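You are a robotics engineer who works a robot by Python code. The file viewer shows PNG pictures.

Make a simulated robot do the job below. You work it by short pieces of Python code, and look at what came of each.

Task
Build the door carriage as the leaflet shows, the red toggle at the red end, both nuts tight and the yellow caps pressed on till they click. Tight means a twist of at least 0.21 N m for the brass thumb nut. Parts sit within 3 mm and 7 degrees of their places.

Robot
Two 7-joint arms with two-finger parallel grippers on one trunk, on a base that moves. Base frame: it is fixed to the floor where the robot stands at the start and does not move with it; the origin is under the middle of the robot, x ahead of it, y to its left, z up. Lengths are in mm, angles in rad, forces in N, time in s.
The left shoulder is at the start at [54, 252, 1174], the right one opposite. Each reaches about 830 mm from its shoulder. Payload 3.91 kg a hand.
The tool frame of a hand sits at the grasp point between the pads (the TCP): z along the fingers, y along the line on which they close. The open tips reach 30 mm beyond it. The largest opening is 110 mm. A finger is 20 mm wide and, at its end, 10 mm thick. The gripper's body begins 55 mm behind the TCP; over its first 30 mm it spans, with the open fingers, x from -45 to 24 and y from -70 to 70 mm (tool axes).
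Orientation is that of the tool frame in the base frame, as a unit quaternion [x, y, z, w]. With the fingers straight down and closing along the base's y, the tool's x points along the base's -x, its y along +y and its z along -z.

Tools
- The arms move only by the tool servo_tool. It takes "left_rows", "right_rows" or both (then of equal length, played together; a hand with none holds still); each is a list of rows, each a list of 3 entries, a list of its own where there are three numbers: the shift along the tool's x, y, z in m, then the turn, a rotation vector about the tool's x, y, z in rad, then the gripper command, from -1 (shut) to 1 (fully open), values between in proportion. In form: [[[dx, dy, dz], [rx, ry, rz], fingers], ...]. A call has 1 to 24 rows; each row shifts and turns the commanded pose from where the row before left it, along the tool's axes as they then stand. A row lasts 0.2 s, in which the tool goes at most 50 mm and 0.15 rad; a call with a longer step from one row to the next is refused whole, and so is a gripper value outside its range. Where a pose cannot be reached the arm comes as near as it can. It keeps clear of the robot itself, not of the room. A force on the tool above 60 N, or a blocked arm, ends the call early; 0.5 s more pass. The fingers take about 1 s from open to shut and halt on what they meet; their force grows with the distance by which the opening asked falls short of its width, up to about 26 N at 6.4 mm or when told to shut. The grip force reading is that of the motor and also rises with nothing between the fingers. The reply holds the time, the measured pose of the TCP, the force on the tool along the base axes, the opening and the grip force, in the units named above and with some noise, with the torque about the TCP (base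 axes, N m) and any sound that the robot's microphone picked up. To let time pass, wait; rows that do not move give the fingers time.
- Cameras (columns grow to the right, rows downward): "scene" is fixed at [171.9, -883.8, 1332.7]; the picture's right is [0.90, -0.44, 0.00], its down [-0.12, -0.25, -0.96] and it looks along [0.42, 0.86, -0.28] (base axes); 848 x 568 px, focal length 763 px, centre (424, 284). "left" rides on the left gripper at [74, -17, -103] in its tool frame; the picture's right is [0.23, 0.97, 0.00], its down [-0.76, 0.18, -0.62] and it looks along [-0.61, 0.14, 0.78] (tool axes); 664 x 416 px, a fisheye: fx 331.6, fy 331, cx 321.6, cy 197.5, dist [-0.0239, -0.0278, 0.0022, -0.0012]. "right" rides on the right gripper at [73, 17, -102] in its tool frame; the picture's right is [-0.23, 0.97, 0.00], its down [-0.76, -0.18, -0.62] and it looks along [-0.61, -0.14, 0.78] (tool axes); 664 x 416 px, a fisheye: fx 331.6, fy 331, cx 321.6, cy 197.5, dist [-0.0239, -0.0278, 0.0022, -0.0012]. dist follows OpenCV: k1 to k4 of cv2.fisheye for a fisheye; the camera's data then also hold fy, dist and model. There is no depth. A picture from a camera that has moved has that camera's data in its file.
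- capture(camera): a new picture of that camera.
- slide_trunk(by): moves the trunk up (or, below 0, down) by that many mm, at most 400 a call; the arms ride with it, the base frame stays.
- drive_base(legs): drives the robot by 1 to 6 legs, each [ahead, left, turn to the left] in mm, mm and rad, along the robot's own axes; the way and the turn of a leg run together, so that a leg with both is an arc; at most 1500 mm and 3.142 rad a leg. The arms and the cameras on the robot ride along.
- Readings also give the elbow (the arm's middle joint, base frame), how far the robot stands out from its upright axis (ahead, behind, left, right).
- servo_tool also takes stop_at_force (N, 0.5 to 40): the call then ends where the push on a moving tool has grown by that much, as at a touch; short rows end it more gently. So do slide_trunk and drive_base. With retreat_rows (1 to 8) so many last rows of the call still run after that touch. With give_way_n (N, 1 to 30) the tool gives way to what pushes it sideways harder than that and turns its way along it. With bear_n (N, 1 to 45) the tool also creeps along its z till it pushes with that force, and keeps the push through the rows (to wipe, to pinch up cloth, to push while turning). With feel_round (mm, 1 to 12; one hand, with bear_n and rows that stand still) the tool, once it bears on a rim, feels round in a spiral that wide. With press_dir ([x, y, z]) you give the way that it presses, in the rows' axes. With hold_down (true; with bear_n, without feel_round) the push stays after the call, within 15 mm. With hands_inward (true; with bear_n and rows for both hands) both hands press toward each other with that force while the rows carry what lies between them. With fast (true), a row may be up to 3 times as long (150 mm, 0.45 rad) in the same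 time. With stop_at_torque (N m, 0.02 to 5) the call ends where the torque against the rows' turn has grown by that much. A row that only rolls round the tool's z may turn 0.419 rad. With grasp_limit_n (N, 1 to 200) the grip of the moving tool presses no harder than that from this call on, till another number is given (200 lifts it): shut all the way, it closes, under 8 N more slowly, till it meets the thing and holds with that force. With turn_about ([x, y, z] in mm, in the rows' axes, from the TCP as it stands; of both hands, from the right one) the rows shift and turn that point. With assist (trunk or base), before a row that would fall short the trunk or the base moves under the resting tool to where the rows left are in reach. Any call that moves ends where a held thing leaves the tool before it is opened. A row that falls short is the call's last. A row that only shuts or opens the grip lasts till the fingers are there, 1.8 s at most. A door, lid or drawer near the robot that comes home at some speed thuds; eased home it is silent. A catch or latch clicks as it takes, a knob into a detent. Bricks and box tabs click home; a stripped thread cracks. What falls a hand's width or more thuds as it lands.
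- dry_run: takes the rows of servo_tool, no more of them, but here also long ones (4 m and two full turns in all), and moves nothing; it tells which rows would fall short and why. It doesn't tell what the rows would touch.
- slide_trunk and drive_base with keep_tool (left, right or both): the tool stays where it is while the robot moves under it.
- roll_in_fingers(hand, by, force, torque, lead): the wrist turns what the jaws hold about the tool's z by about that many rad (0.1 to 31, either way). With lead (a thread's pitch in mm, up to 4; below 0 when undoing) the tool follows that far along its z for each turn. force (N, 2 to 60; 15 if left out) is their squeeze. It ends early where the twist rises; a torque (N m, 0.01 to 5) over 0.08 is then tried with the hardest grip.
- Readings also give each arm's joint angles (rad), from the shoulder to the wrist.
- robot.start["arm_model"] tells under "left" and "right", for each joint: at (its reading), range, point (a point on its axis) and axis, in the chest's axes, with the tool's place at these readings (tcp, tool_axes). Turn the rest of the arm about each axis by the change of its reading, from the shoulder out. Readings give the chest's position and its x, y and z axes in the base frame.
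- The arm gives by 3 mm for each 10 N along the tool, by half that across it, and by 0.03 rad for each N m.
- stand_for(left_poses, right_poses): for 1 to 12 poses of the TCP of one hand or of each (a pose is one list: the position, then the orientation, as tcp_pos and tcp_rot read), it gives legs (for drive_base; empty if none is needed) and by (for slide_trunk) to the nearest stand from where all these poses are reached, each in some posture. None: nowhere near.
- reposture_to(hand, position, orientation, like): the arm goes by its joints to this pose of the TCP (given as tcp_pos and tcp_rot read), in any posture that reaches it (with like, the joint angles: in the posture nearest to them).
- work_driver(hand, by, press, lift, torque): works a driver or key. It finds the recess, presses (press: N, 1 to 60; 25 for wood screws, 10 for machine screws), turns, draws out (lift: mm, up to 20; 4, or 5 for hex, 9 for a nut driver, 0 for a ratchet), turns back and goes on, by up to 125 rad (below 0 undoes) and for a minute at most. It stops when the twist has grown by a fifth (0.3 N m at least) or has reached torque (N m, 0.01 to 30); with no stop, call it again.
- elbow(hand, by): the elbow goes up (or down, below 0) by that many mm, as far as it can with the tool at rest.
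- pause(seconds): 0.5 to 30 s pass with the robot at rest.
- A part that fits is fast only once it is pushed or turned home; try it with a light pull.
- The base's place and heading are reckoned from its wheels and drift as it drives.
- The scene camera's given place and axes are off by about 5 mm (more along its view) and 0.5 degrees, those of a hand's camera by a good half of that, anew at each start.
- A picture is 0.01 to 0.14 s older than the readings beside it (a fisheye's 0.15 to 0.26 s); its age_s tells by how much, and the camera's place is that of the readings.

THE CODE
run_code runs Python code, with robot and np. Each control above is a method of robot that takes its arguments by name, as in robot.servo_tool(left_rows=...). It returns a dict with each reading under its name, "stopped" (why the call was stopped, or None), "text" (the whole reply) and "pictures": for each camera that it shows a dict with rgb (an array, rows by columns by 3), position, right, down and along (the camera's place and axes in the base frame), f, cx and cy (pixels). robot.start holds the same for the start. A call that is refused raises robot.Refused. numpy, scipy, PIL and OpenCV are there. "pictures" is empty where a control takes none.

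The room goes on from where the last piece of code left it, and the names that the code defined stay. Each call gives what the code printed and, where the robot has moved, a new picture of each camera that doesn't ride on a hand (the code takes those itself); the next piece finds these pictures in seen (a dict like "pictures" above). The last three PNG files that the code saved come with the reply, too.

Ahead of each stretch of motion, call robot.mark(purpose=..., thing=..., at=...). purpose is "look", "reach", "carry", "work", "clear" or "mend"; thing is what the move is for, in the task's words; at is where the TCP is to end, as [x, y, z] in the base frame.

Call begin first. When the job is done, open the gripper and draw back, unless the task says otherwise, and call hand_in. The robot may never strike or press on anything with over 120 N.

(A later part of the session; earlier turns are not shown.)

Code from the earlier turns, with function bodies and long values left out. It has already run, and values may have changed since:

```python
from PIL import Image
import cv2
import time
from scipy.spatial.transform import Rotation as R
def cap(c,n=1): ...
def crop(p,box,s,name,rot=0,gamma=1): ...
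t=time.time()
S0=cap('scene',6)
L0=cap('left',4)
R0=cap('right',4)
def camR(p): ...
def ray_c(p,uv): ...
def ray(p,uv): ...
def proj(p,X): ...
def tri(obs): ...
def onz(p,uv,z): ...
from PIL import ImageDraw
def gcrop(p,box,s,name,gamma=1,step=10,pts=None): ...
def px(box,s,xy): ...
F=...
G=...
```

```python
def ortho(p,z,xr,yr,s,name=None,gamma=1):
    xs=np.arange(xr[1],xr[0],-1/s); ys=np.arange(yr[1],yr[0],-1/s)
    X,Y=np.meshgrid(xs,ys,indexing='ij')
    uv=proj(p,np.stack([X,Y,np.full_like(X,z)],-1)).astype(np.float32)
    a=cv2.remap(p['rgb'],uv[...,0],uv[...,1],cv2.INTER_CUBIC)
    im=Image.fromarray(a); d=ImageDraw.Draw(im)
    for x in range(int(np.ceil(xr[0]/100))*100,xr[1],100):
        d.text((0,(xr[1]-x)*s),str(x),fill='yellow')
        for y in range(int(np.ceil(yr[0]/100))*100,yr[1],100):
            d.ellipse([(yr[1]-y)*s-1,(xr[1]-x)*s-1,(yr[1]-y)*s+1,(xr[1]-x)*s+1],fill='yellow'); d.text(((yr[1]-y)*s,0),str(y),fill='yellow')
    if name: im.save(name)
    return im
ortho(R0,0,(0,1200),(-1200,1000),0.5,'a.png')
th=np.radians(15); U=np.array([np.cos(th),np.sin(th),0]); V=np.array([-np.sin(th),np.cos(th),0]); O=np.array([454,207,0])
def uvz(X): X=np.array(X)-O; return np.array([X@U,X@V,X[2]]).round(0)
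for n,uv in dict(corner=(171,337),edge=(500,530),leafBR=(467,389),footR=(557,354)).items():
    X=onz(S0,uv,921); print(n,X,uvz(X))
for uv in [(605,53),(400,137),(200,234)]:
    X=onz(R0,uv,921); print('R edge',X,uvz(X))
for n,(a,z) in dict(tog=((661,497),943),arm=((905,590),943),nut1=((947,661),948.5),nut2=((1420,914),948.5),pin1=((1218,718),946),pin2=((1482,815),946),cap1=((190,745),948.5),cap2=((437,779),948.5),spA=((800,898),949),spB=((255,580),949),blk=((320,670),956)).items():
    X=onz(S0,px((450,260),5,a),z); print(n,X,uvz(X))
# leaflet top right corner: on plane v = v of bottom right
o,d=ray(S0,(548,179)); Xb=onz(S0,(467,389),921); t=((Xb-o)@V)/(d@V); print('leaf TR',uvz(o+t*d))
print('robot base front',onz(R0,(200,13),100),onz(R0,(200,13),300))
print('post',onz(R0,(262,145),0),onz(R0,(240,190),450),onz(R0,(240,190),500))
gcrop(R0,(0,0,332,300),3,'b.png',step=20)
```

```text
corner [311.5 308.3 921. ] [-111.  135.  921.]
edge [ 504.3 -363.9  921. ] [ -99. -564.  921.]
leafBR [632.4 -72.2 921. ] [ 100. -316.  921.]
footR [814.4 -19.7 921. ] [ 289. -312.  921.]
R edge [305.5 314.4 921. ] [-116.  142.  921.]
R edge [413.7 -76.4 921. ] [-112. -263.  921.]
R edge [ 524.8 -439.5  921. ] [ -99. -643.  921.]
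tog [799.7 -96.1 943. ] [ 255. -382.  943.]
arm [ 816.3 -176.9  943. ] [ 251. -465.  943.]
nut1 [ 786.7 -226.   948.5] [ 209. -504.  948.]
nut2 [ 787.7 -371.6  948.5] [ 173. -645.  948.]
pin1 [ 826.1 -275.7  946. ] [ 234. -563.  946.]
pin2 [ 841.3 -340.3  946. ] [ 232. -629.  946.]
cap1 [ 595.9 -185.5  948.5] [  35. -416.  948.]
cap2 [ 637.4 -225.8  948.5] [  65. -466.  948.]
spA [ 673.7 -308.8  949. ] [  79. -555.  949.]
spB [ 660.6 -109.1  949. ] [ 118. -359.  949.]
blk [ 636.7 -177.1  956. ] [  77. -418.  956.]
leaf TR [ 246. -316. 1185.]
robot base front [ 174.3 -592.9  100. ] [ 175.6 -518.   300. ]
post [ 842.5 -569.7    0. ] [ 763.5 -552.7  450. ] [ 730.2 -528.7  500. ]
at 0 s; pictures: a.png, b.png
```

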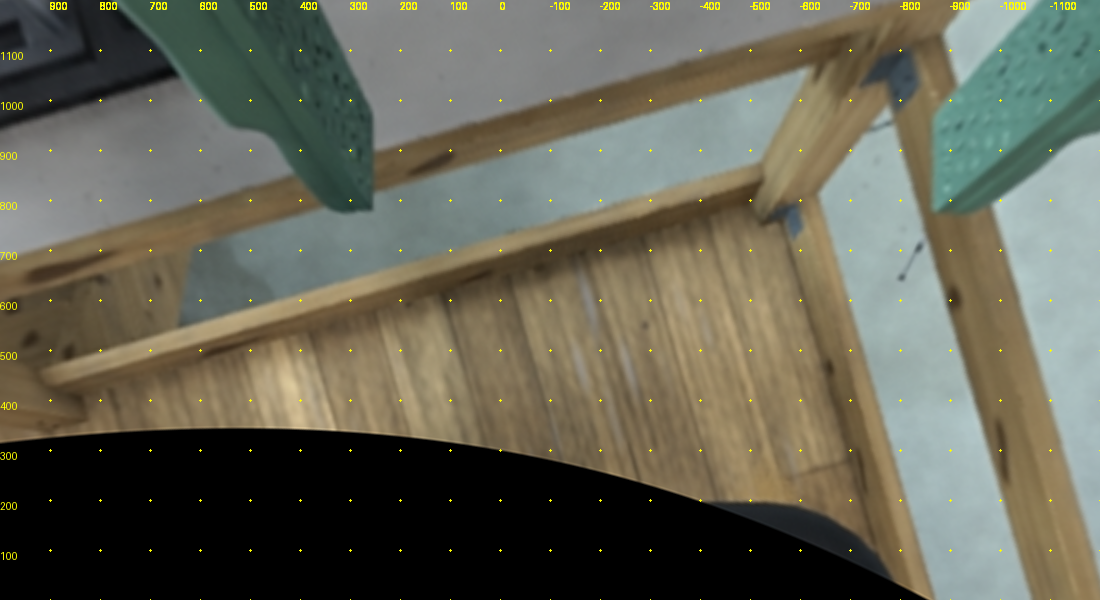

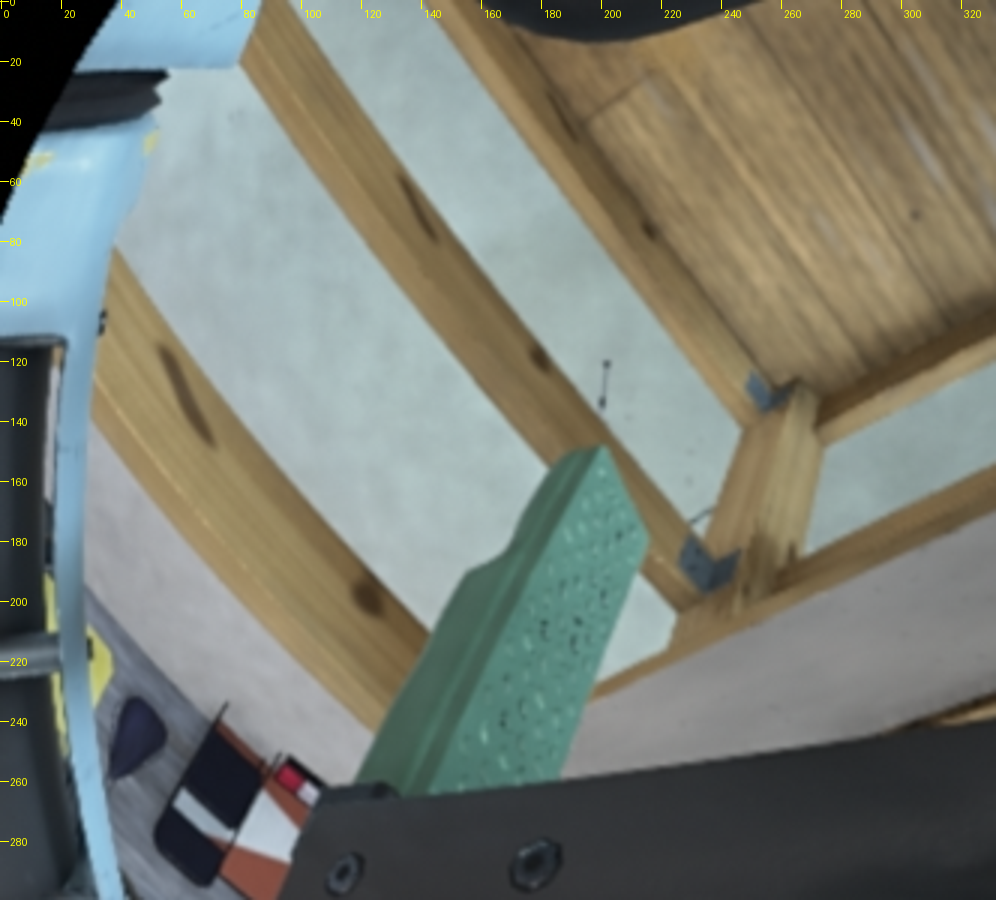

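```python
from scipy.optimize import least_squares
AM=robot.start['arm_model']
Z=np.array([0,0,1.])
def fk(h,q,cp,cR):
    m=AM[h]; Rm=np.eye(3); t=np.zeros(3); pts=[]
    for i in range(7):
        a=np.array(m['axis'][i]); a=a/np.linalg.norm(a); p=np.array(m['point'][i])
        pts.append(cp+cR@(Rm@p+t))
        Ri=R.from_rotvec(a*(q[i]-m['at'][i])).as_matrix()
        t=t+Rm@(p-Ri@p); Rm=Rm@Ri
    return cp+cR@(Rm@np.array(m['tcp'])+t), cR@Rm@np.array(m['tool_axes']).T, np.array(pts)
cp0=np.array(robot.start['chest position']); cR0=np.array(robot.start['chest axes']).T
print(fk('right',robot.start['right_joint angles'],cp0,cR0))
def ik(h,pos,Rm,q0,cp,cR):
    rg=np.array(AM[h]['range']); mid=rg.mean(1)
    def f(q):
        p,M,pts=fk(h,q,cp,cR)
        return np.r_[(p-pos),300*R.from_matrix(M@Rm.T).as_rotvec(),0.5*(q-q0),0.3*(q-mid)]
    s=least_squares(f,np.clip(q0,rg[:,0]+.03,rg[:,1]-.03),bounds=(rg[:,0]+.02,rg[:,1]-.02))
    return s.x,np.linalg.norm(s.fun[:6])
def W(u,v,z): return O+u*U+v*V+z*Z
def ori(yaw,lean=0):
    # yaw deg about base z (0: tool x=-X); lean deg: fingers point toward tool -x (ahead)
    return R.from_euler('z',yaw,degrees=True).as_matrix()@R.from_euler('y',-lean,degrees=True).as_matrix()@np.diag([-1.,1,-1])
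def stand(u,v,hd):
    Rz=R.from_euler('z',hd,degrees=True).as_matrix(); return W(u,v,0)+Rz@cp0, Rz@cR0
cp,cR=stand(-365,-95,14)
T={'blk':(W(77,-418,970),ori(104)),'pocket':(W(0,0,975),ori(106)),'spB':(W(118,-359,965),ori(60)),'plate':(W(140,-550,965),ori(104)),'nut2':(W(173,-645,968),ori(60)),'tog':(W(255,-382,1050),ori(104)),'arm':(W(251,-465,1090),ori(104)),
'togP':(W(0,100,1060),ori(106)),'pin2':(W(220,-629,965),ori(14,30)),'pinP':(W(-30,100,965),ori(16,30)),'pinP2':(W(-70,-100,965),ori(16,30)),'cap':(W(20,-416,955),ori(14,50)),'capLay':(W(50,-416,955),ori(14,-40)),'capP':(W(45,100,970),ori(16,-20)),'capP2':(W(45,-100,970),ori(16,-20))}
q=np.array(robot.start['right_joint angles'])
for k,(p,M) in T.items():
    q,e=ik('right',p,M,q,cp,cR); print(k,q.round(2),round(e,1),uvz(fk('right',q,cp,cR)[2][3]))
print(W(-365,-95,0))
for i in range(3):
    r=robot.capture(camera='right'); print(r.keys(),r['pictures']['right']['position'],r['pictures']['right']['along'])
```

```text
(array([ 256.783, -153.59 , 1219.912]), array([[-1.   ,  0.003, -0.001],
       [ 0.003,  1.   ,  0.002],
       [ 0.001,  0.002, -1.   ]]), array([[  54.118, -181.8  , 1174.002],
       [  54.118, -251.8  , 1174.002],
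       [ 130.292, -310.759, 1200.181],
       [ 316.71 , -428.248, 1281.649],
       [ 313.262, -340.921, 1335.745],
       [ 256.957, -153.894, 1409.922],
       [ 256.91 , -153.864, 1354.981]]))
blk [ 1.64  1.08 -1.2   1.99  1.46 -1.7  -0.69] 0.0 [-144. -630. 1124.]
pocket [ 1.65 -0.09 -1.3   1.69  1.27 -1.89  0.08] 0.0 [   0. -296. 1078.]
spB [ 1.44  0.77 -0.91  1.85  1.27 -1.91  0.1 ] 0.0 [ -90. -567. 1060.]
plate [ 1.38  1.03 -0.78  1.55  1.27 -1.82 -1.2 ] 0.0 [-151. -625. 1087.]
nut2 [ 1.43  0.93 -0.63  1.14  1.06 -1.86 -0.82] 0.0 [-125. -608. 1086.]
tog [ 1.76  0.47 -0.89  1.11  1.11 -1.99 -1.1 ] 0.0 [ -14. -484. 1128.]
arm [ 1.88  0.6  -0.97  1.02  1.2  -1.99 -1.26] 0.0 [ -30. -522. 1166.]
togP [ 1.99 -0.38 -1.35  1.26  1.53 -1.78  0.03] 0.0 [ -15. -202. 1188.]
pin2 [ 1.36  1.15 -0.85  1.43  1.22 -1.17  0.18] 0.0 [-182. -645. 1101.]
pinP [ 1.73 -0.38 -1.57  1.64  0.86 -1.85  1.88] 7.3 [ -23. -201. 1104.]
pinP2 [ 1.76  0.09 -1.62  2.39  0.94 -1.99  2.15] 0.0 [  11. -354. 1104.]
cap [ 2.4   1.38 -2.51  2.49  0.25 -0.99  1.59] 37.8 [-239. -673. 1185.]
capLay [ 1.89  0.87 -1.67  1.56  1.98 -1.94  0.75] 0.0 [ -82. -586. 1152.]
capP [ 1.91 -0.38 -1.57  0.91  1.84 -1.63  1.27] 15.9 [ -15. -201. 1156.]
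capP2 [ 1.74  0.19 -1.36  1.58  1.69 -1.81  1.38] 0.0 [   9. -387. 1105.]
[126.025  20.768   0.   ]
dict_keys(['stopped', 'text', 'taken', 'pictures']) [ 182.2 -134.7 1322.4] [ 0.607 -0.141 -0.782]
dict_keys(['stopped', 'text', 'taken', 'pictures']) [ 182.2 -134.7 1322.4] [ 0.607 -0.141 -0.782]
dict_keys(['stopped', 'text', 'taken', 'pictures']) [ 182.2 -134.7 1322.4] [ 0.607 -0.141 -0.782]
at 0 s; pictures: none, as the robot has not moved
```

```python
def ikm(h,pos,Rm,q0,cp,cR,zmin=1110):
    rg=np.array(AM[h]['range'])
    def f(q):
        p,M,pts=fk(h,q,cp,cR)
        mg=np.minimum(q-rg[:,0],rg[:,1]-q); mg[3]=min(q[3]-0.35,rg[3,1]-q[3])
        return np.r_[(p-pos),300*R.from_matrix(M@Rm.T).as_rotvec(),0.1*(q-q0),20*np.maximum(0.35-mg,0),0.1*max(zmin-pts[3][2],0)]
    s=least_squares(f,q0,method='lm',max_nfev=200); q=s.x
    mg=np.minimum(q-rg[:,0],rg[:,1]-q); mg[3]=min(q[3]-0.35,rg[3,1]-q[3])
    return q,mg.min()-0.02*np.linalg.norm(s.fun[:6]),int(mg.argmin())
T['cap']=(W(20,-416,955),ori(70,50)); T['capLay']=(W(50,-416,955),ori(70,-40))
T['capb']=(W(20,-416,955),ori(-20,45)); T['capLayb']=(W(50,-416,955),ori(-20,-45))
q0=np.array([1.9,0.6,-1.3,1.5,1.5,-1.6,0.])
keys=['nut2','tog','arm','togP','pin2','pinP','pinP2','capP','cap','capLay','capb','capLayb']
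print(keys)
t=time.time()
for hd in [14,25,35]:
  for u in [-380,-430,-480]:
    for v in [-100,-50]:
        cp,cR=stand(u,v,hd); out=[ikm('right',*T[k],q0,cp,cR)[1:] for k in keys]
        print(hd,u,v,' '.join('%5.2f/%d'%o for o in out))
print(time.time()-t)
```

```text
['nut2', 'tog', 'arm', 'togP', 'pin2', 'pinP', 'pinP2', 'capP', 'cap', 'capLay', 'capb', 'capLayb']
14 -380 -100  0.40/5  0.35/5  0.35/5  0.01/1  0.96/5 -0.02/1  0.16/3 -0.18/1  0.29/3  0.27/5 -0.01/3  0.35/5
14 -380 -50  0.41/5  0.35/5  0.35/5  0.18/1  0.86/3  0.12/1  0.02/3  0.08/1  0.40/3  0.25/5 -0.00/3  0.34/5
14 -430 -100  0.29/3  0.07/3 -0.17/3 -0.03/1  0.75/3  0.02/1  0.27/3 -0.68/1  0.44/3  0.26/5  0.16/3  0.34/5
14 -430 -50 -0.19/3 -0.02/3 -0.39/3  0.16/1  0.55/3  0.17/1  0.14/3 -0.10/1  0.55/3  0.25/5  0.16/3  0.26/5
14 -480 -100 -0.58/3 -0.91/3 -1.08/3 -0.15/1  0.36/3  0.03/1  0.35/5 -1.28/1  0.61/3  0.24/5  0.34/3  0.18/5
14 -480 -50 -0.99/3 -0.98/3 -1.25/3  0.10/1 -0.05/3  0.19/1  0.28/3 -0.69/1  0.71/3  0.25/5  0.34/3  0.08/5
25 -380 -100  0.44/5  0.35/5  0.35/5  0.26/1  0.97/3  0.15/1  0.03/3  0.21/1  0.18/3  0.21/5 -0.17/3  0.35/5
25 -380 -50  0.44/5  0.35/5  0.35/5  0.35/5  1.03/3  0.28/1 -0.11/3  0.35/5  0.31/3  0.16/5 -0.14/3  0.32/5
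25 -430 -100  0.42/5  0.35/5  0.35/5  0.25/1  0.97/3  0.22/1  0.13/3  0.10/1  0.32/3  0.22/5 -0.00/3  0.35/5
25 -430 -50  0.38/3  0.35/5  0.35/5  0.35/5  0.79/3  0.35/5 -0.01/3  0.33/1  0.44/3  0.19/5  0.01/3  0.29/5
25 -480 -100  0.15/3 -0.01/3 -0.28/3  0.22/1  0.68/3  0.26/1  0.24/3 -0.38/3  0.48/3  0.22/5  0.17/3  0.30/5
25 -480 -50 -0.39/3 -0.13/3 -0.51/3  0.35/5  0.46/3  0.35/5  0.11/3  0.18/1  0.59/3  0.21/5 -0.78/2  0.22/5
35 -380 -100  0.51/5  0.35/5  0.32/5  0.35/5  0.75/1  0.31/1 -0.08/3  0.35/5  0.14/3 -0.99/0 -0.28/3  0.35/5
35 -380 -50  0.50/5  0.35/5  0.48/1  0.35/5  0.75/1  0.35/5 -0.24/3  0.36/5  0.28/3 -0.84/0 -0.24/3  0.35/5
35 -430 -100  0.47/5  0.35/5  0.35/5  0.35/5  0.90/1  0.35/5 -0.01/3  0.35/5  0.26/3  0.13/5 -0.13/3  0.33/5
35 -430 -50  0.46/5  0.35/5  0.35/5  0.35/5  0.91/3  0.35/5 -0.15/3  0.35/5  0.35/1 -1.00/0 -0.09/3  0.23/5
35 -480 -100  0.43/5  0.35/5  0.35/5  0.35/5  0.35/1  0.35/5  0.09/3  0.35/5  0.40/3  0.16/5  0.03/3  0.30/5
35 -480 -50  0.07/3  0.35/5  0.16/3  0.35/5  0.64/3  0.35/5 -0.04/3  0.35/5  0.48/1  0.13/5  0.06/3  0.22/5
6.070321559906006
at 0 s; pictures: none, as the robot has not moved
```

```python
from scipy.spatial.transform import Slerp
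ST={'r':robot.start}
def show(r,hs=('right',)):
    ST['r']=r
    print('t',r['time_s'],'stopped:',r['stopped'])
    for h in hs:
        M=R.from_quat(r[h+'_tcp_rot']).as_matrix()
        e=R.from_matrix(M@np.diag([-1.,1,-1])).as_euler('ZYX',degrees=True)
        print(h,r[h+'_tcp_pos'],'yaw/lean/roll',(e*[1,-1,1]).round(2),'F',r[h+'_force'],'M',r[h+'_moment'],'w',r[h+'_width'],'g',r[h+'_grip_force'])
        print('  q',r[h+'_joint angles'],'elb',r[h+'_elbow'])
    ex=[l for l in r['text'].split('\n') if not l.startswith(('left_','right_','time_s','trunk travel','robot x','stands out','chest '))]
    print('  ',ex)
def pose(h):
    r=ST['r']; return np.array(r[h+'_tcp_pos'],float),R.from_quat(r[h+'_tcp_rot']).as_matrix()
robot.mark(purpose='reach',thing='door carriage parts',at=[356,-24,1220])
r=robot.drive_base(legs=[[60,6,0.393]])
show(r,('left','right')); print(r['robot x, y, heading'],r['chest position'],r['chest axes'],r['pictures'].keys())
L1=cap('left',2); R1=cap('right',2)
Image.fromarray(np.hstack([L1['rgb'],R1['rgb']])).save('a.png')
```

```text
t 1.9 stopped: None
left [431.4, 314.6, 1193.6] yaw/lean/roll [22.49 -0.    0.  ] F [-0.6, 0.6, 0.0] M [-0.02, 0.01, 0.03] w 109.9 g 0.2
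  q [2.231, 0.51, -1.278, 1.676, -1.285, 1.953, -1.887] elb [227.4, 508.9, 1262.5]
right [352.1, -26.4, 1220.3] yaw/lean/roll [22.6   0.02  0.11] F [-0.2, 0.4, 0.1] M [0.02, -0.01, -0.05] w 110.2 g 0.1
  q [2.302, 0.632, -0.986, 2.267, 2.323, -1.932, 1.866] elb [510.9, -255.6, 1284.0]
   []
[58.0, 17.0, 0.392] [88.9, 29.8, 1181.8] [[0.8502, 0.3536, -0.3901], [-0.3841, 0.9233, -0.0003], [0.3601, 0.1501, 0.9208]] dict_keys([])
at 2 s; pictures: scene, a.png
```

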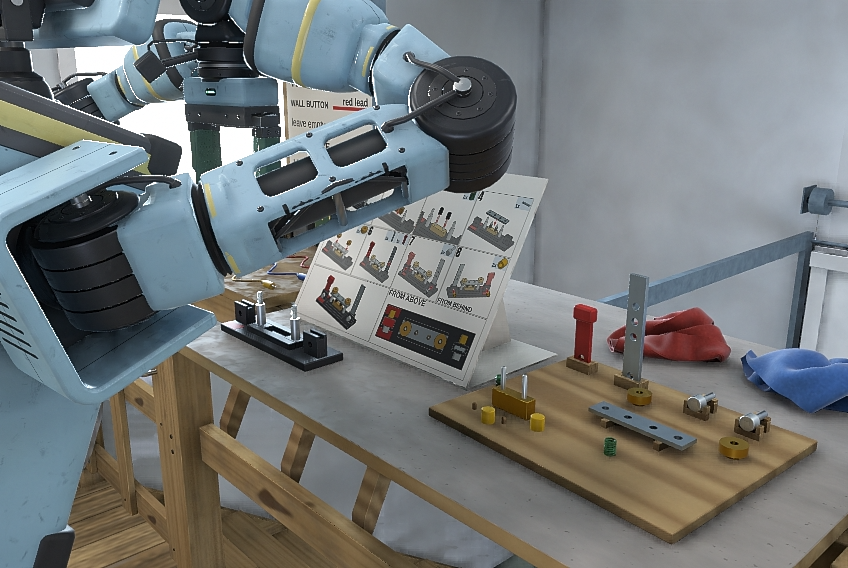

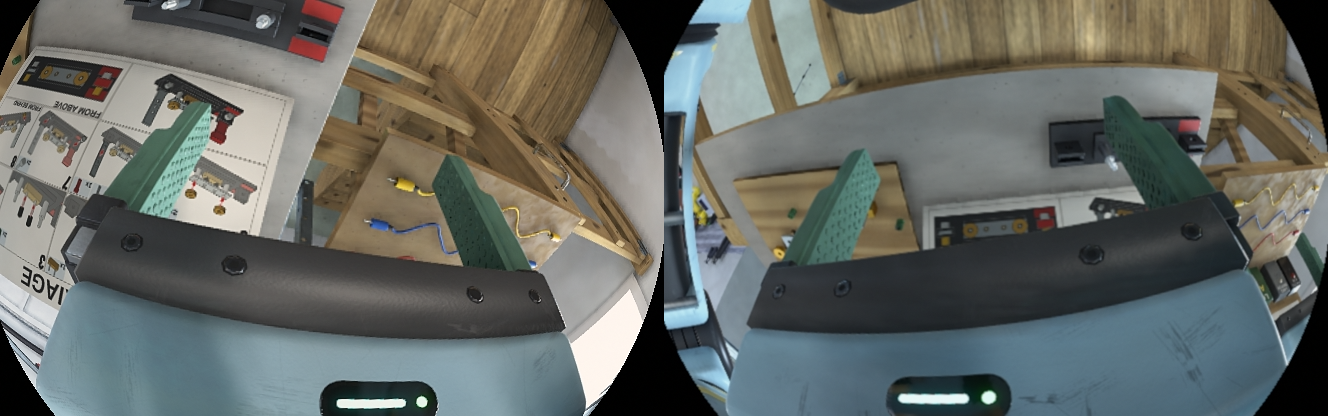

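```python
L1=cap('left',6); R1=cap('right',6); S1=cap('scene',4)
def plane_view(p,o,ex,ey,w,h,s):
    X,Y=np.meshgrid(np.arange(0,w,1/s),np.arange(0,h,1/s))
    uv=proj(p,o+X[...,None]*ex+Y[...,None]*ey).astype(np.float32)
    return cv2.remap(p['rgb'],uv[...,0],uv[...,1],cv2.INTER_CUBIC)
sl=U*np.sin(np.radians(29))+Z*np.cos(np.radians(29))
o=W(92,120,921)+sl*300
Image.fromarray(plane_view(L1,o,-V,-sl,450,310,3.2)).save('a.png')
Image.fromarray(plane_view(L0,o-sl*130,-V,-sl,450,180,3.2)).save('b.png')
```

```text
at 2 s; pictures: a.png, b.png
```

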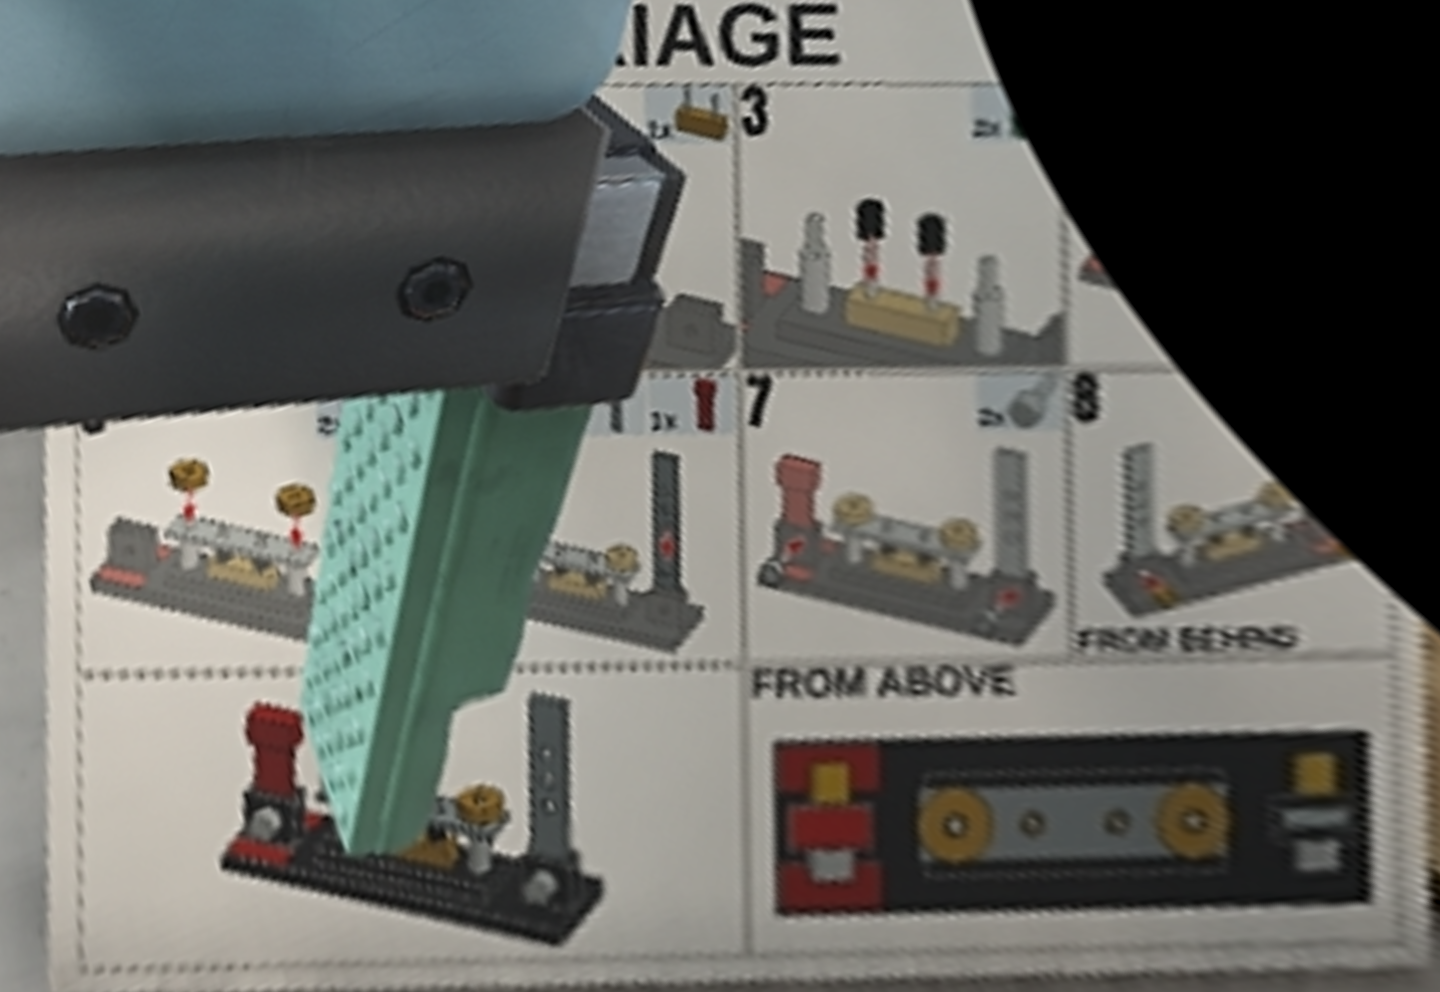

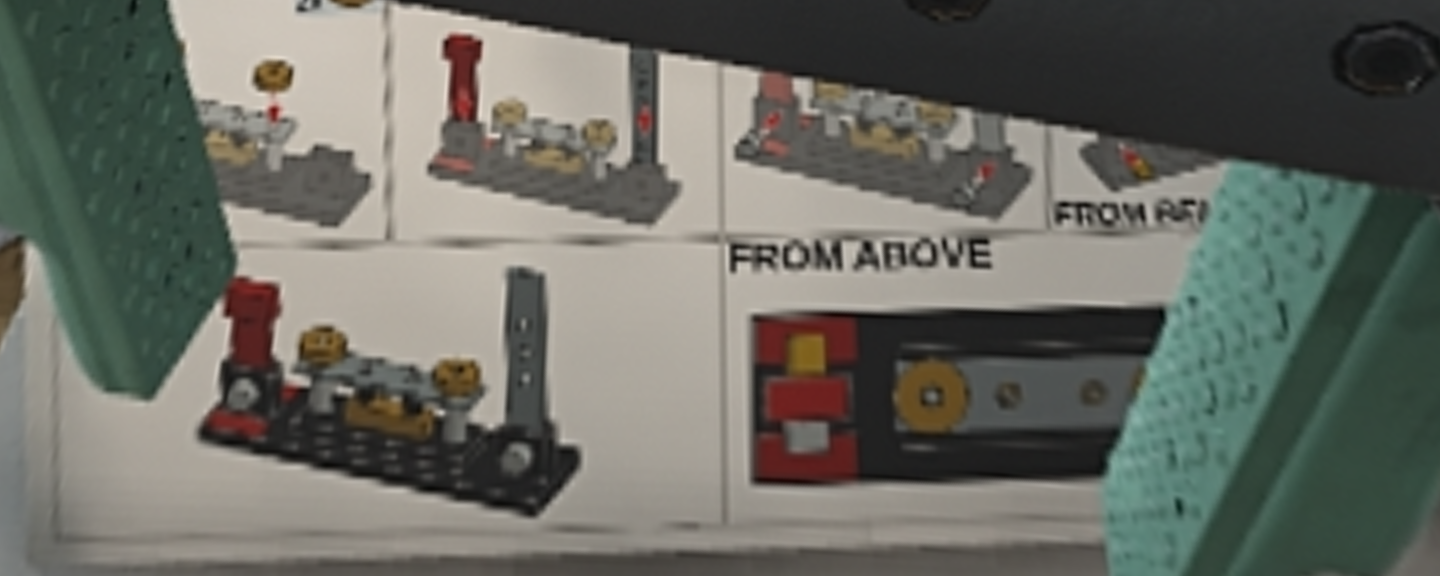

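```python
def gcmd(w): return float(np.clip(w/55.-1,-1,1))
GW={'left':110.,'right':110.}
def path(p0,M0,w0,wps,n=None,vmax=45,wmax=0.135,blend=25):
    # wps: list of (pos,M,width); blended polyline, eased in and out
    Ps=[np.array(p0,float)]+[np.array(w[0],float) for w in wps]; Ms=[M0]+[w[1] for w in wps]; Ws=[w0]+[w[2] for w in wps]
    rot=R.from_matrix(np.array(Ms))
    seg=[max(np.linalg.norm(Ps[i+1]-Ps[i])/vmax,(rot[i].inv()*rot[i+1]).magnitude()/wmax,1e-3) for i in range(len(wps))]
    s=np.r_[0,np.cumsum(seg)]; L=s[-1]; sl_=Slerp(s,rot); Ps=np.array(Ps)
    if n is None: n=max(2,int(np.ceil(L+1.6)))
    k=np.arange(n)+.5; v=np.minimum(1,np.minimum(k,n-k)/1.6); ss=np.cumsum(v)/v.sum()*L
    out=[]
    for x in ss:
        x=min(x,L); b=min(blend/vmax,x,L-x); xs=np.clip(x+np.linspace(-b,b,11),0,L)
        out.append((np.array([np.interp(xs,s,Ps[:,j]).mean() for j in range(3)]),sl_(xs).mean().as_matrix(),float(np.interp(x,s,Ws))))
    return out
def torows(p0,M0,pts):
    rows=[]; p,M=p0,M0
    for p1,M1,w in pts:
        rows.append([(M.T@(p1-p)/1000).tolist(),R.from_matrix(M.T@M1).as_rotvec().tolist(),gcmd(w)]); p,M=p1,M1
    return rows
def mk(h,wps,**k):
    p0,M0=pose(h); return torows(p0,M0,path(p0,M0,GW[h],wps,**k))
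def go(h,wps,n=None,vmax=45,wmax=0.135,blend=25,tail=0,dry=False,**kw):
    rows=mk(h,wps,n=n,vmax=vmax,wmax=wmax,blend=blend)
    rows+=[[[0,0,0],[0,0,0],rows[-1][2]]]*tail
    if dry: print(len(rows),robot.dry_run(**{h+'_rows':rows})['text']); return
    r=robot.servo_tool(**{h+'_rows':rows},**kw); GW[h]=wps[-1][2]; show(r,(h,))
    p,M=pose(h); print('  err',(p-wps[-1][0]).round(1),R.from_matrix(M@wps[-1][1].T).as_rotvec().round(4),'rows',len(rows))
    return r
PIC={}
def snap(c,name,n=4):
    p=cap(c,n); p['cam']=c
    if c!='scene': p['tcp'],p['M']=pose(c); p['w']=ST['r'][c+'_width']
    PIC[name]=p; return p
for nm,p,c,rr in [('L0',L0,'left',robot.start),('R0',R0,'right',robot.start),('L1',L1,'left',ST['r']),('R1',R1,'right',ST['r'])]:
    p['cam']=c; p['tcp']=np.array(rr[c+'_tcp_pos']); p['M']=R.from_quat(rr[c+'_tcp_rot']).as_matrix(); p['w']=110; PIC[nm]=p
    print(nm,p['M'].T@(p['position']-p['tcp']),R.from_matrix(p['M'].T@camR(p)).as_rotvec().round(4).tolist())
S0['cam']='scene'; PIC['S0']=S0
wr=[(np.array([625,-180,1085.]),ori(104),50)]
wl=[(W(-110,250,1075),ori(14-55,32),110)]
rr=mk('right',wr); rl=mk('left',wl,n=len(rr))
print(len(rr),robot.dry_run(left_rows=rl,right_rows=rr))
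```

```text
L0 [  72.9    -17.4   -100.046] [-0.5678, -0.4496, 1.2868]
R0 [  73.838   19.057 -102.362] [-0.4784, -0.6027, 1.7238]
L1 [  74.36   -17.275 -101.   ] [-0.5681, -0.4507, 1.2843]
R1 [  74.198   18.318 -102.393] [-0.4768, -0.604, 1.7255]
13 {'stopped': None, 'text': 'left hand would fall short: row 11, 12 (row 11: joint 7 at its end (1 is at the shoulder); short by 14.0 mm and 0.087 rad; another posture of the arm reaches the last pose; with assist the robot looks for a place from which the rows are in reach)', 'left hand would fall short': 'row 11, 12 (row 11: joint 7 at its end (1 is at the shoulder); short by 14.0 mm and 0.087 rad; another posture of the arm reaches the last pose; with assist the robot looks for a place from which the rows are in reach)', 'pictures': {}}
at 2 s; pictures: scene
```

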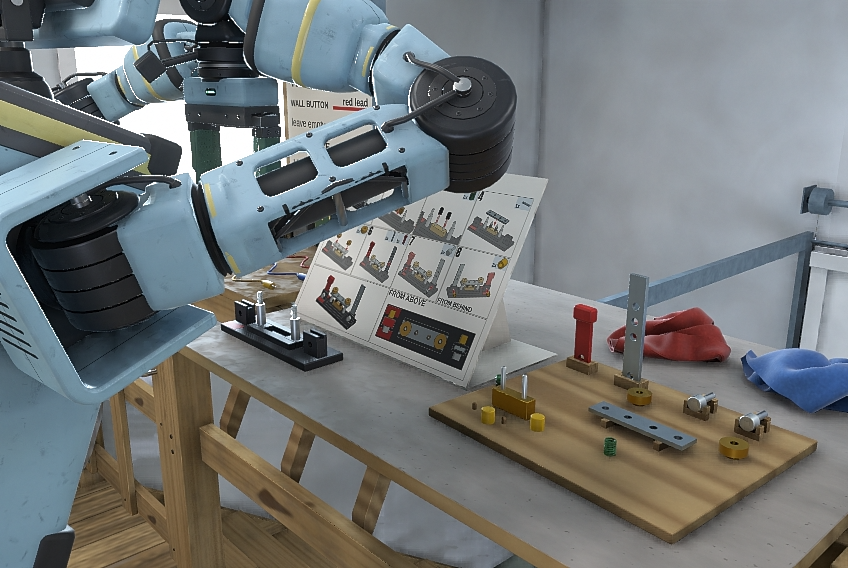

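```python
for i in range(4):
    r=robot.pause(seconds=0.5); p=robot.capture(camera='right')['pictures']['right']
    print(r['right_tcp_pos'],r['right_tcp_rot'],r['right_joint angles'],p['position'],p['along'].tolist(),r['chest position'],r['right_force'])
ST['r']=r
for yaw,lean,u,v in [(-30,32,-130,250),(-25,30,-130,250),(-30,25,-110,250),(-40,45,-110,250)]:
    wl=[(W(u,v,1075),ori(yaw,lean),110)]
    print(yaw,lean,robot.dry_run(left_rows=mk('left',wl,n=13),right_rows=rr)['text'])
```

```text
[352.2, -26.5, 1220.3] [-0.196, 0.981, 0.001, 0.0] [2.302, 0.632, -0.986, 2.267, 2.323, -1.932, 1.866] [ 276.7  -38.4 1322.8] [0.6147, 0.102, -0.7821] [88.9, 29.5, 1181.8] [0.5, -0.6, 0.5]
[352.2, -26.6, 1220.4] [-0.196, 0.981, 0.001, 0.0] [2.302, 0.632, -0.986, 2.267, 2.323, -1.932, 1.866] [ 276.7  -38.5 1322.8] [0.6147, 0.1021, -0.7821] [88.9, 29.5, 1181.8] [-0.4, 0.7, 0.2]
[352.2, -26.6, 1220.4] [-0.196, 0.981, 0.001, 0.0] [2.302, 0.632, -0.986, 2.267, 2.323, -1.932, 1.866] [ 276.7  -38.5 1322.8] [0.6147, 0.1021, -0.7821] [88.9, 29.5, 1181.8] [0.4, -0.3, -0.3]
[352.2, -26.6, 1220.4] [-0.196, 0.981, 0.001, 0.0] [2.302, 0.632, -0.986, 2.267, 2.323, -1.932, 1.866] [ 276.7  -38.5 1322.8] [0.6147, 0.1021, -0.7821] [88.9, 29.5, 1181.8] [-0.2, 0.2, 1.0]
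-30 32 left hand would fall short: row 13 (row 13: joint 4, 6, 7 at its end (1 is at the shoulder); short by 7.0 mm and 0.035 rad; another posture of the arm reaches the last pose; with assist the robot looks for a place from which the rows are in reach)
-25 30 every row is in reach
-30 25 every row is in reach
-40 45 left hand would fall short: row 11, 12, 13 (row 11: joint 7 at its end (1 is at the shoulder); short by 18.0 mm and 0.105 rad; another posture of the arm reaches the last pose; with assist the robot looks for a place from which the rows are in reach)
at 4 s; pictures: scene
```

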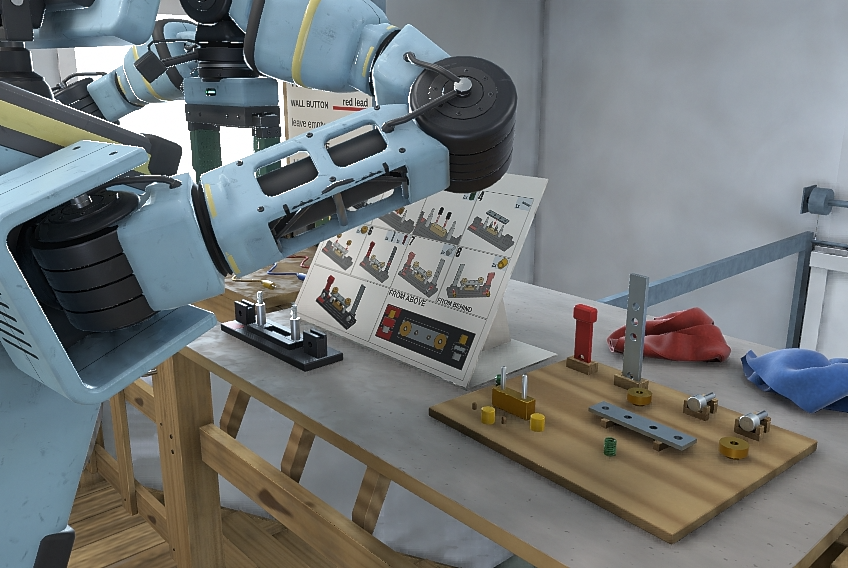

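```python
LOG=[]
_show=show
def show(r,hs=('right',)):
    LOG.append({k:v for k,v in r.items() if k!='pictures'}); _show(r,hs)
def snap(c,name,n=4):
    p=cap(c,n); p['cam']=c
    if c!='scene':
        r=ST['r']; p['tcp'],p['M']=pose(c); p['w']=r[c+'_width']
        p['fk']=fk(c,r[c+'_joint angles'],np.array(r['chest position']),np.array(r['chest axes']).T)[:2]
        print(name,'cam in tool',p['M'].T@(p['position']-p['tcp']),R.from_matrix(p['M'].T@camR(p)).as_rotvec().round(4).tolist(),'fk-tcp',p['fk'][0]-p['tcp'])
    PIC[name]=p; return p
wl=[(W(-115,250,1075),ori(-27,25),110)]
rr=mk('right',wr); rl=mk('left',wl,n=len(rr))
robot.mark(purpose='reach',thing='brass block',at=wr[-1][0].tolist())
r=robot.servo_tool(left_rows=rl,right_rows=rr); GW['right']=50
show(r,('left','right')); print(wl[0][0])
L2=snap('left','L2'); R2=snap('right','R2')
gcrop(R2,(0,0,664,280),2.4,'a.png',step=20); gcrop(L2,(0,0,664,280),2.4,'b.png',step=20)
```

```text
t 7.1 stopped: None
left [279.5, 418.2, 1073.9] yaw/lean/roll [-26.82  24.88   0.23] F [0.2, 0.7, -0.5] M [0.01, 0.02, -0.02] w 109.9 g 0.1
  q [1.812, 1.456, -1.11, 2.433, -1.412, 1.349, -3.007] elb [-54.8, 597.6, 1173.4]
right [623.6, -181.2, 1084.4] yaw/lean/roll [103.97  -0.32   0.04] F [-0.3, -0.6, -0.1] M [0.0, 0.0, 0.0] w 49.0 g 0.1
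  q [2.051, 1.222, -1.356, 1.848, 1.674, -1.843, -0.777] elb [450.0, -420.6, 1189.6]
   ["left joints allow a turn about the tool's z of: [0.0, -5.934]", "right joints allow a turn about the tool's z of: [3.665, -2.094]"]
[ 278.214  418.717 1075.   ]
L2 cam in tool [  75.156  -17.334 -100.07 ] [-0.5682, -0.4505, 1.2853] fk-tcp [-0.502 -0.474 -0.495]
R2 cam in tool [  74.473   16.597 -102.672] [-0.4778, -0.6025, 1.7215] fk-tcp [ 0.947 -0.82   0.805]
at 7 s; pictures: scene, a.png, b.png
```

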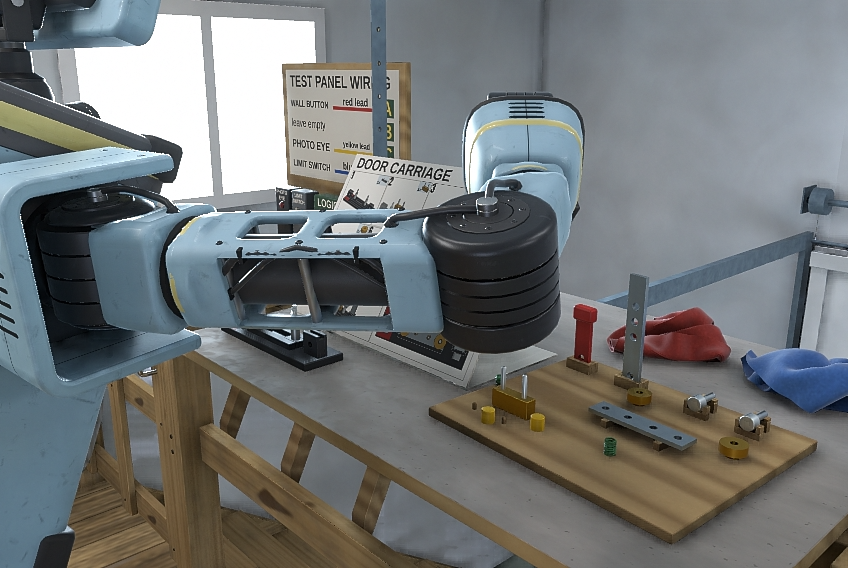

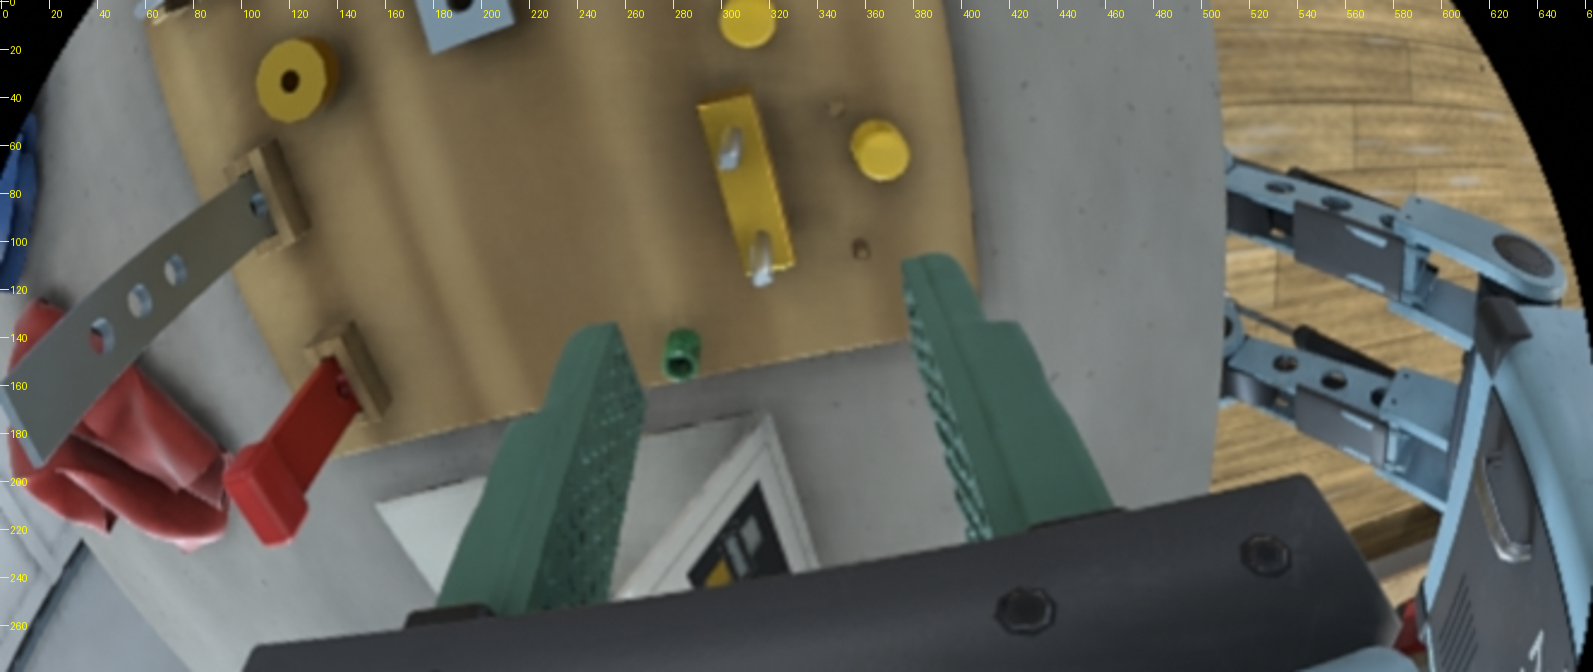

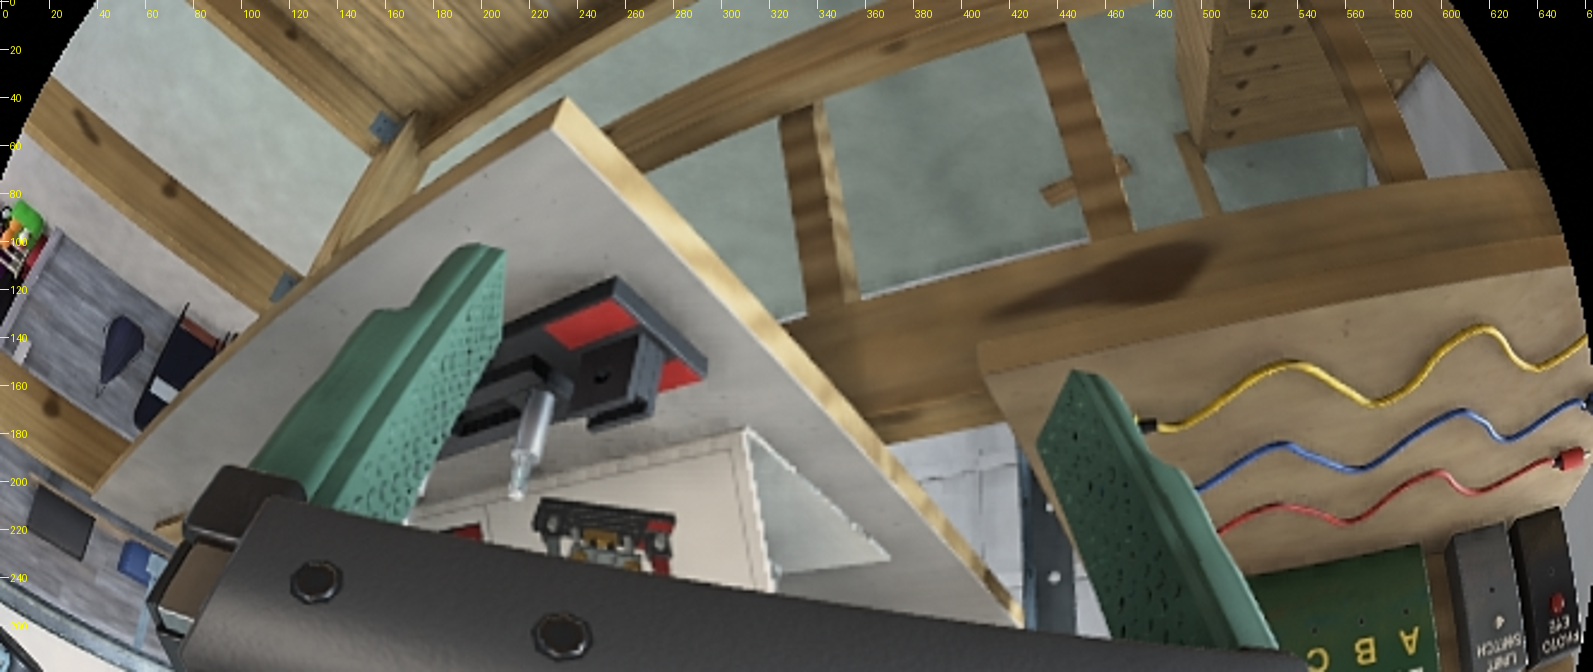

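```python
PV={}; PR={}; OBS={}
def par(name,val,sig,reset=False):
    val=np.atleast_1d(np.array(val,float))
    if name not in PV or reset: PV[name]=val.copy(); PR[name]=(val.copy(),np.ones_like(val)*np.array(sig,float))
class Rec(dict):
    def __init__(s,d): s.d=d; s.k=set()
    def __getitem__(s,k): s.k.add(k); return s.d[k]
def rv(v): return cv2.Rodrigues(np.array(v,float))[0]
def Rz(deg): return rv([0,0,np.radians(deg)])
MR={'right':rv([-0.4777,-0.6030,1.7236]),'left':rv([-0.568,-0.4503,1.2855])}
par('m_right',[74.5,17.7,-102.5,0,0,0],[2.5]*3+[.005]*3); par('m_left',[74.1,-17.3,-100.4,0,0,0],[2.5]*3+[.005]*3)
par('scene',[0]*6,[7]*3+[.01]*3); par('odo',[0,0,0],[3,3,0.4])
def tool(nm,P=PV):
    p=PIC[nm]; par('d_'+nm,[0]*6,[.5]*3+[.002]*3); d=P['d_'+nm]
    t=p['tcp']+d[:3]; M=rv(d[3:])@p['M']
    if nm in('L0','R0'): o=P['odo']; Q=Rz(o[2]); t=Q@t+[o[0],o[1],0]; M=Q@M
    return t,M
def cpose(nm,P=PV):
    p=PIC[nm]
    if p['cam']=='scene': d=P['scene']; return p['position']+d[:3], rv(d[3:])@camR(p)
    t,M=tool(nm,P); m=P['m_'+p['cam']]
    return t+M@m[:3], M@rv(m[3:])@MR[p['cam']]
def C(nm,P=PV):
    c,M=cpose(nm,P); p=dict(PIC[nm]); p.update(position=c,right=M[:,0],down=M[:,1],along=M[:,2]); return p
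def pj(nm,X,P=PV):
    p=PIC[nm]; o,M=cpose(nm,P); c=(np.asarray(X,float)-o)@M
    if p['cam']!='scene':
        r=np.hypot(c[...,0],c[...,1]); th=np.arctan2(r,c[...,2]); k=p['dist']; t2=th*th
        s=th*(1+t2*(k[0]+t2*(k[1]+t2*(k[2]+t2*k[3]))))/np.maximum(r,1e-9)
        return np.stack([p['cx']+p['f']*c[...,0]*s,p['cy']+p['fy']*c[...,1]*s],-1)
    return np.stack([p['cx']-.5+p['f']*c[...,0]/c[...,2],p['cy']-.5+p['f']*c[...,1]/c[...,2]],-1)
def pt(nm,key,fn,uv,sig=0.5): OBS[(nm,key)]=dict(fn=fn,uv=np.array(uv,float).reshape(-1,2),n=None,sig=sig)
def edge(nm,key,fn,rng=3,sig=0.3,thr=3):
    OBS[(nm,key)]=dict(fn=fn,sig=sig,thr=thr,edge=True); meas((nm,key),rng)
from scipy.ndimage import map_coordinates, gaussian_filter1d
def meas(k,rng):
    nm=k[0]; o=OBS[k]; uv=pj(nm,o['fn'](PV,nm)); t=np.gradient(uv,axis=0); t/=np.linalg.norm(t,axis=1)[:,None]+1e-9; n=np.c_[-t[:,1],t[:,0]]
    s=np.arange(-rng-1,rng+1.01,.25); im=PIC[nm]['rgb'].astype(np.float32); prof=0
    for a in(-.7,0,.7):
        q=(uv[:,None]+s[None,:,None]*n[:,None]+a*t[:,None]).astype(np.float32); prof=prof+cv2.remap(im,q[...,0],q[...,1],cv2.INTER_CUBIC)/3
    g=np.linalg.norm(gaussian_filter1d(prof,2,axis=1,order=1,mode='nearest'),axis=2)*4
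    j=(g*np.exp(-.5*(s/(rng*1.1))**2))[:,4:-4].argmax(1)+4; I=np.arange(len(j))
    for it in range(3): j=np.clip(j+(g[I,j+1]>g[I,j])-1*(g[I,j-1]>g[I,j]),2,len(s)-3)
    a,b,c=g[I,j-1],g[I,j],g[I,j+1]; ok=(b>=a)&(b>=c)&(b>o['thr'])&(uv[:,1]>2)&(uv[:,0]>2)
    off=s[j]+.25*np.clip(.5*(a-c)/np.minimum(a-2*b+c,-1e-6),-1,1)
    o['uv']=uv+off[:,None]*n; o['n']=n*ok[:,None]*min(1,np.sqrt(4/max(ok.sum(),1)))
def res(k,P=PV):
    o=OBS[k]
    if k[0] is None: return np.atleast_1d(o['fn'](P))/o['sig']
    e=pj(k[0],o['fn'](P,k[0]),P).reshape(-1,2)-o['uv']
    return (e.ravel() if o['n'] is None else (e*o['n']).sum(1))/o['sig']
COV={}
def solve(it=4):
    for k in OBS: res(k)
    names=list(PV); ix={}; n=0
    for a in names: ix[a]=np.arange(n,n+len(PV[a])); n+=len(PV[a])
    for _ in range(it):
        H=np.zeros((n,n)); g=np.zeros(n)
        for a in names: H[ix[a],ix[a]]+=1/PR[a][1]**2; g[ix[a]]+=(PV[a]-PR[a][0])/PR[a][1]**2
        for k in OBS:
            rec=Rec(PV); r0=res(k,rec); J=[]; I=[]
            for a in rec.k:
                for i in range(len(PV[a])):
                    h=1e-5; PV[a][i]+=h; J.append((res(k)-r0)/h); PV[a][i]-=h; I.append(ix[a][i])
            J=np.array(J).T; w=1/np.sqrt(1+(r0/1.2)**2) if not OBS[k].get('edge') else 1/(1+(r0/2)**2)**.75
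            H[np.ix_(I,I)]+=J.T@(J*w[:,None]); g[I]+=J.T@(w*r0)
        Cv=np.linalg.inv(H); d=-Cv@g
        for a in names: PV[a]+=d[ix[a]]; COV[a]=np.sqrt(np.diag(Cv)[ix[a]])
def refit(sel,rngs=(2,1.5)):
    solve(4)
    for g in rngs:
        for k in OBS:
            if OBS[k].get('edge') and sel(k): meas(k,g)
        solve(3)
def rep(*names,thr=1.5):
    for a in names: print(a,PV[a].round(4 if a.startswith(('m_','d_','sc')) else 2).tolist(),'+-',COV[a].round(3 if a.startswith(('m_','d_','sc')) else 2).tolist())
    print('bad:',[(k,round(float(np.sqrt((res(k)**2).mean())),1)) for k in OBS if np.sqrt((res(k)**2).mean())>thr])
def view(nm,box,s,name=None,gamma=1,extra=None,step=10,obs=True):
    pts=[np.array(o['fn'](PV,nm)).reshape(-1,3) for k,o in OBS.items() if k[0]==nm and obs]+([np.array(e).reshape(-1,3) for e in extra] if extra is not None else [])
    gcrop(C(nm),box,s,name or '/tmp/v.jpg',gamma,step,np.vstack(pts) if pts else None)
    return Image.open(name or '/tmp/v.jpg').copy()
def seg(a,b,n=10,t0=.12,t1=.88): a=np.array(a,float); b=np.array(b,float); return a+np.linspace(t0,t1,n)[:,None]*(b-a)
def circ(c,r,a0=0,a1=360,n=24,ex=(1,0,0),ey=(0,1,0)):
    a=np.radians(np.linspace(a0,a1,n,endpoint=(a1-a0)<360)); return np.array(c,float)+r*(np.cos(a)[:,None]*np.array(ex)+np.sin(a)[:,None]*np.array(ey))
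def F_(P,name,X): o=P[name]; return np.asarray(X,float)@Rz(o[3]).T+o[:3]
def stack(ims,name,hor=True):
    Wd=sum(i.width for i in ims) if hor else max(i.width for i in ims); H=max(i.height for i in ims) if hor else sum(i.height for i in ims)
    o=Image.new('RGB',(Wd,H)); x=0
    for i in ims: o.paste(i,(x,0) if hor else (0,x)); x+=i.width if hor else i.height
    o.save(name)
view('R2',(220,0,420,180),6,'a.png')
stack([view('R1',(160,135,260,245),6),view('R1',(375,80,555,180),5,gamma=.7)],'b.png')
```

```text
at 7 s; pictures: a.png, b.png
```

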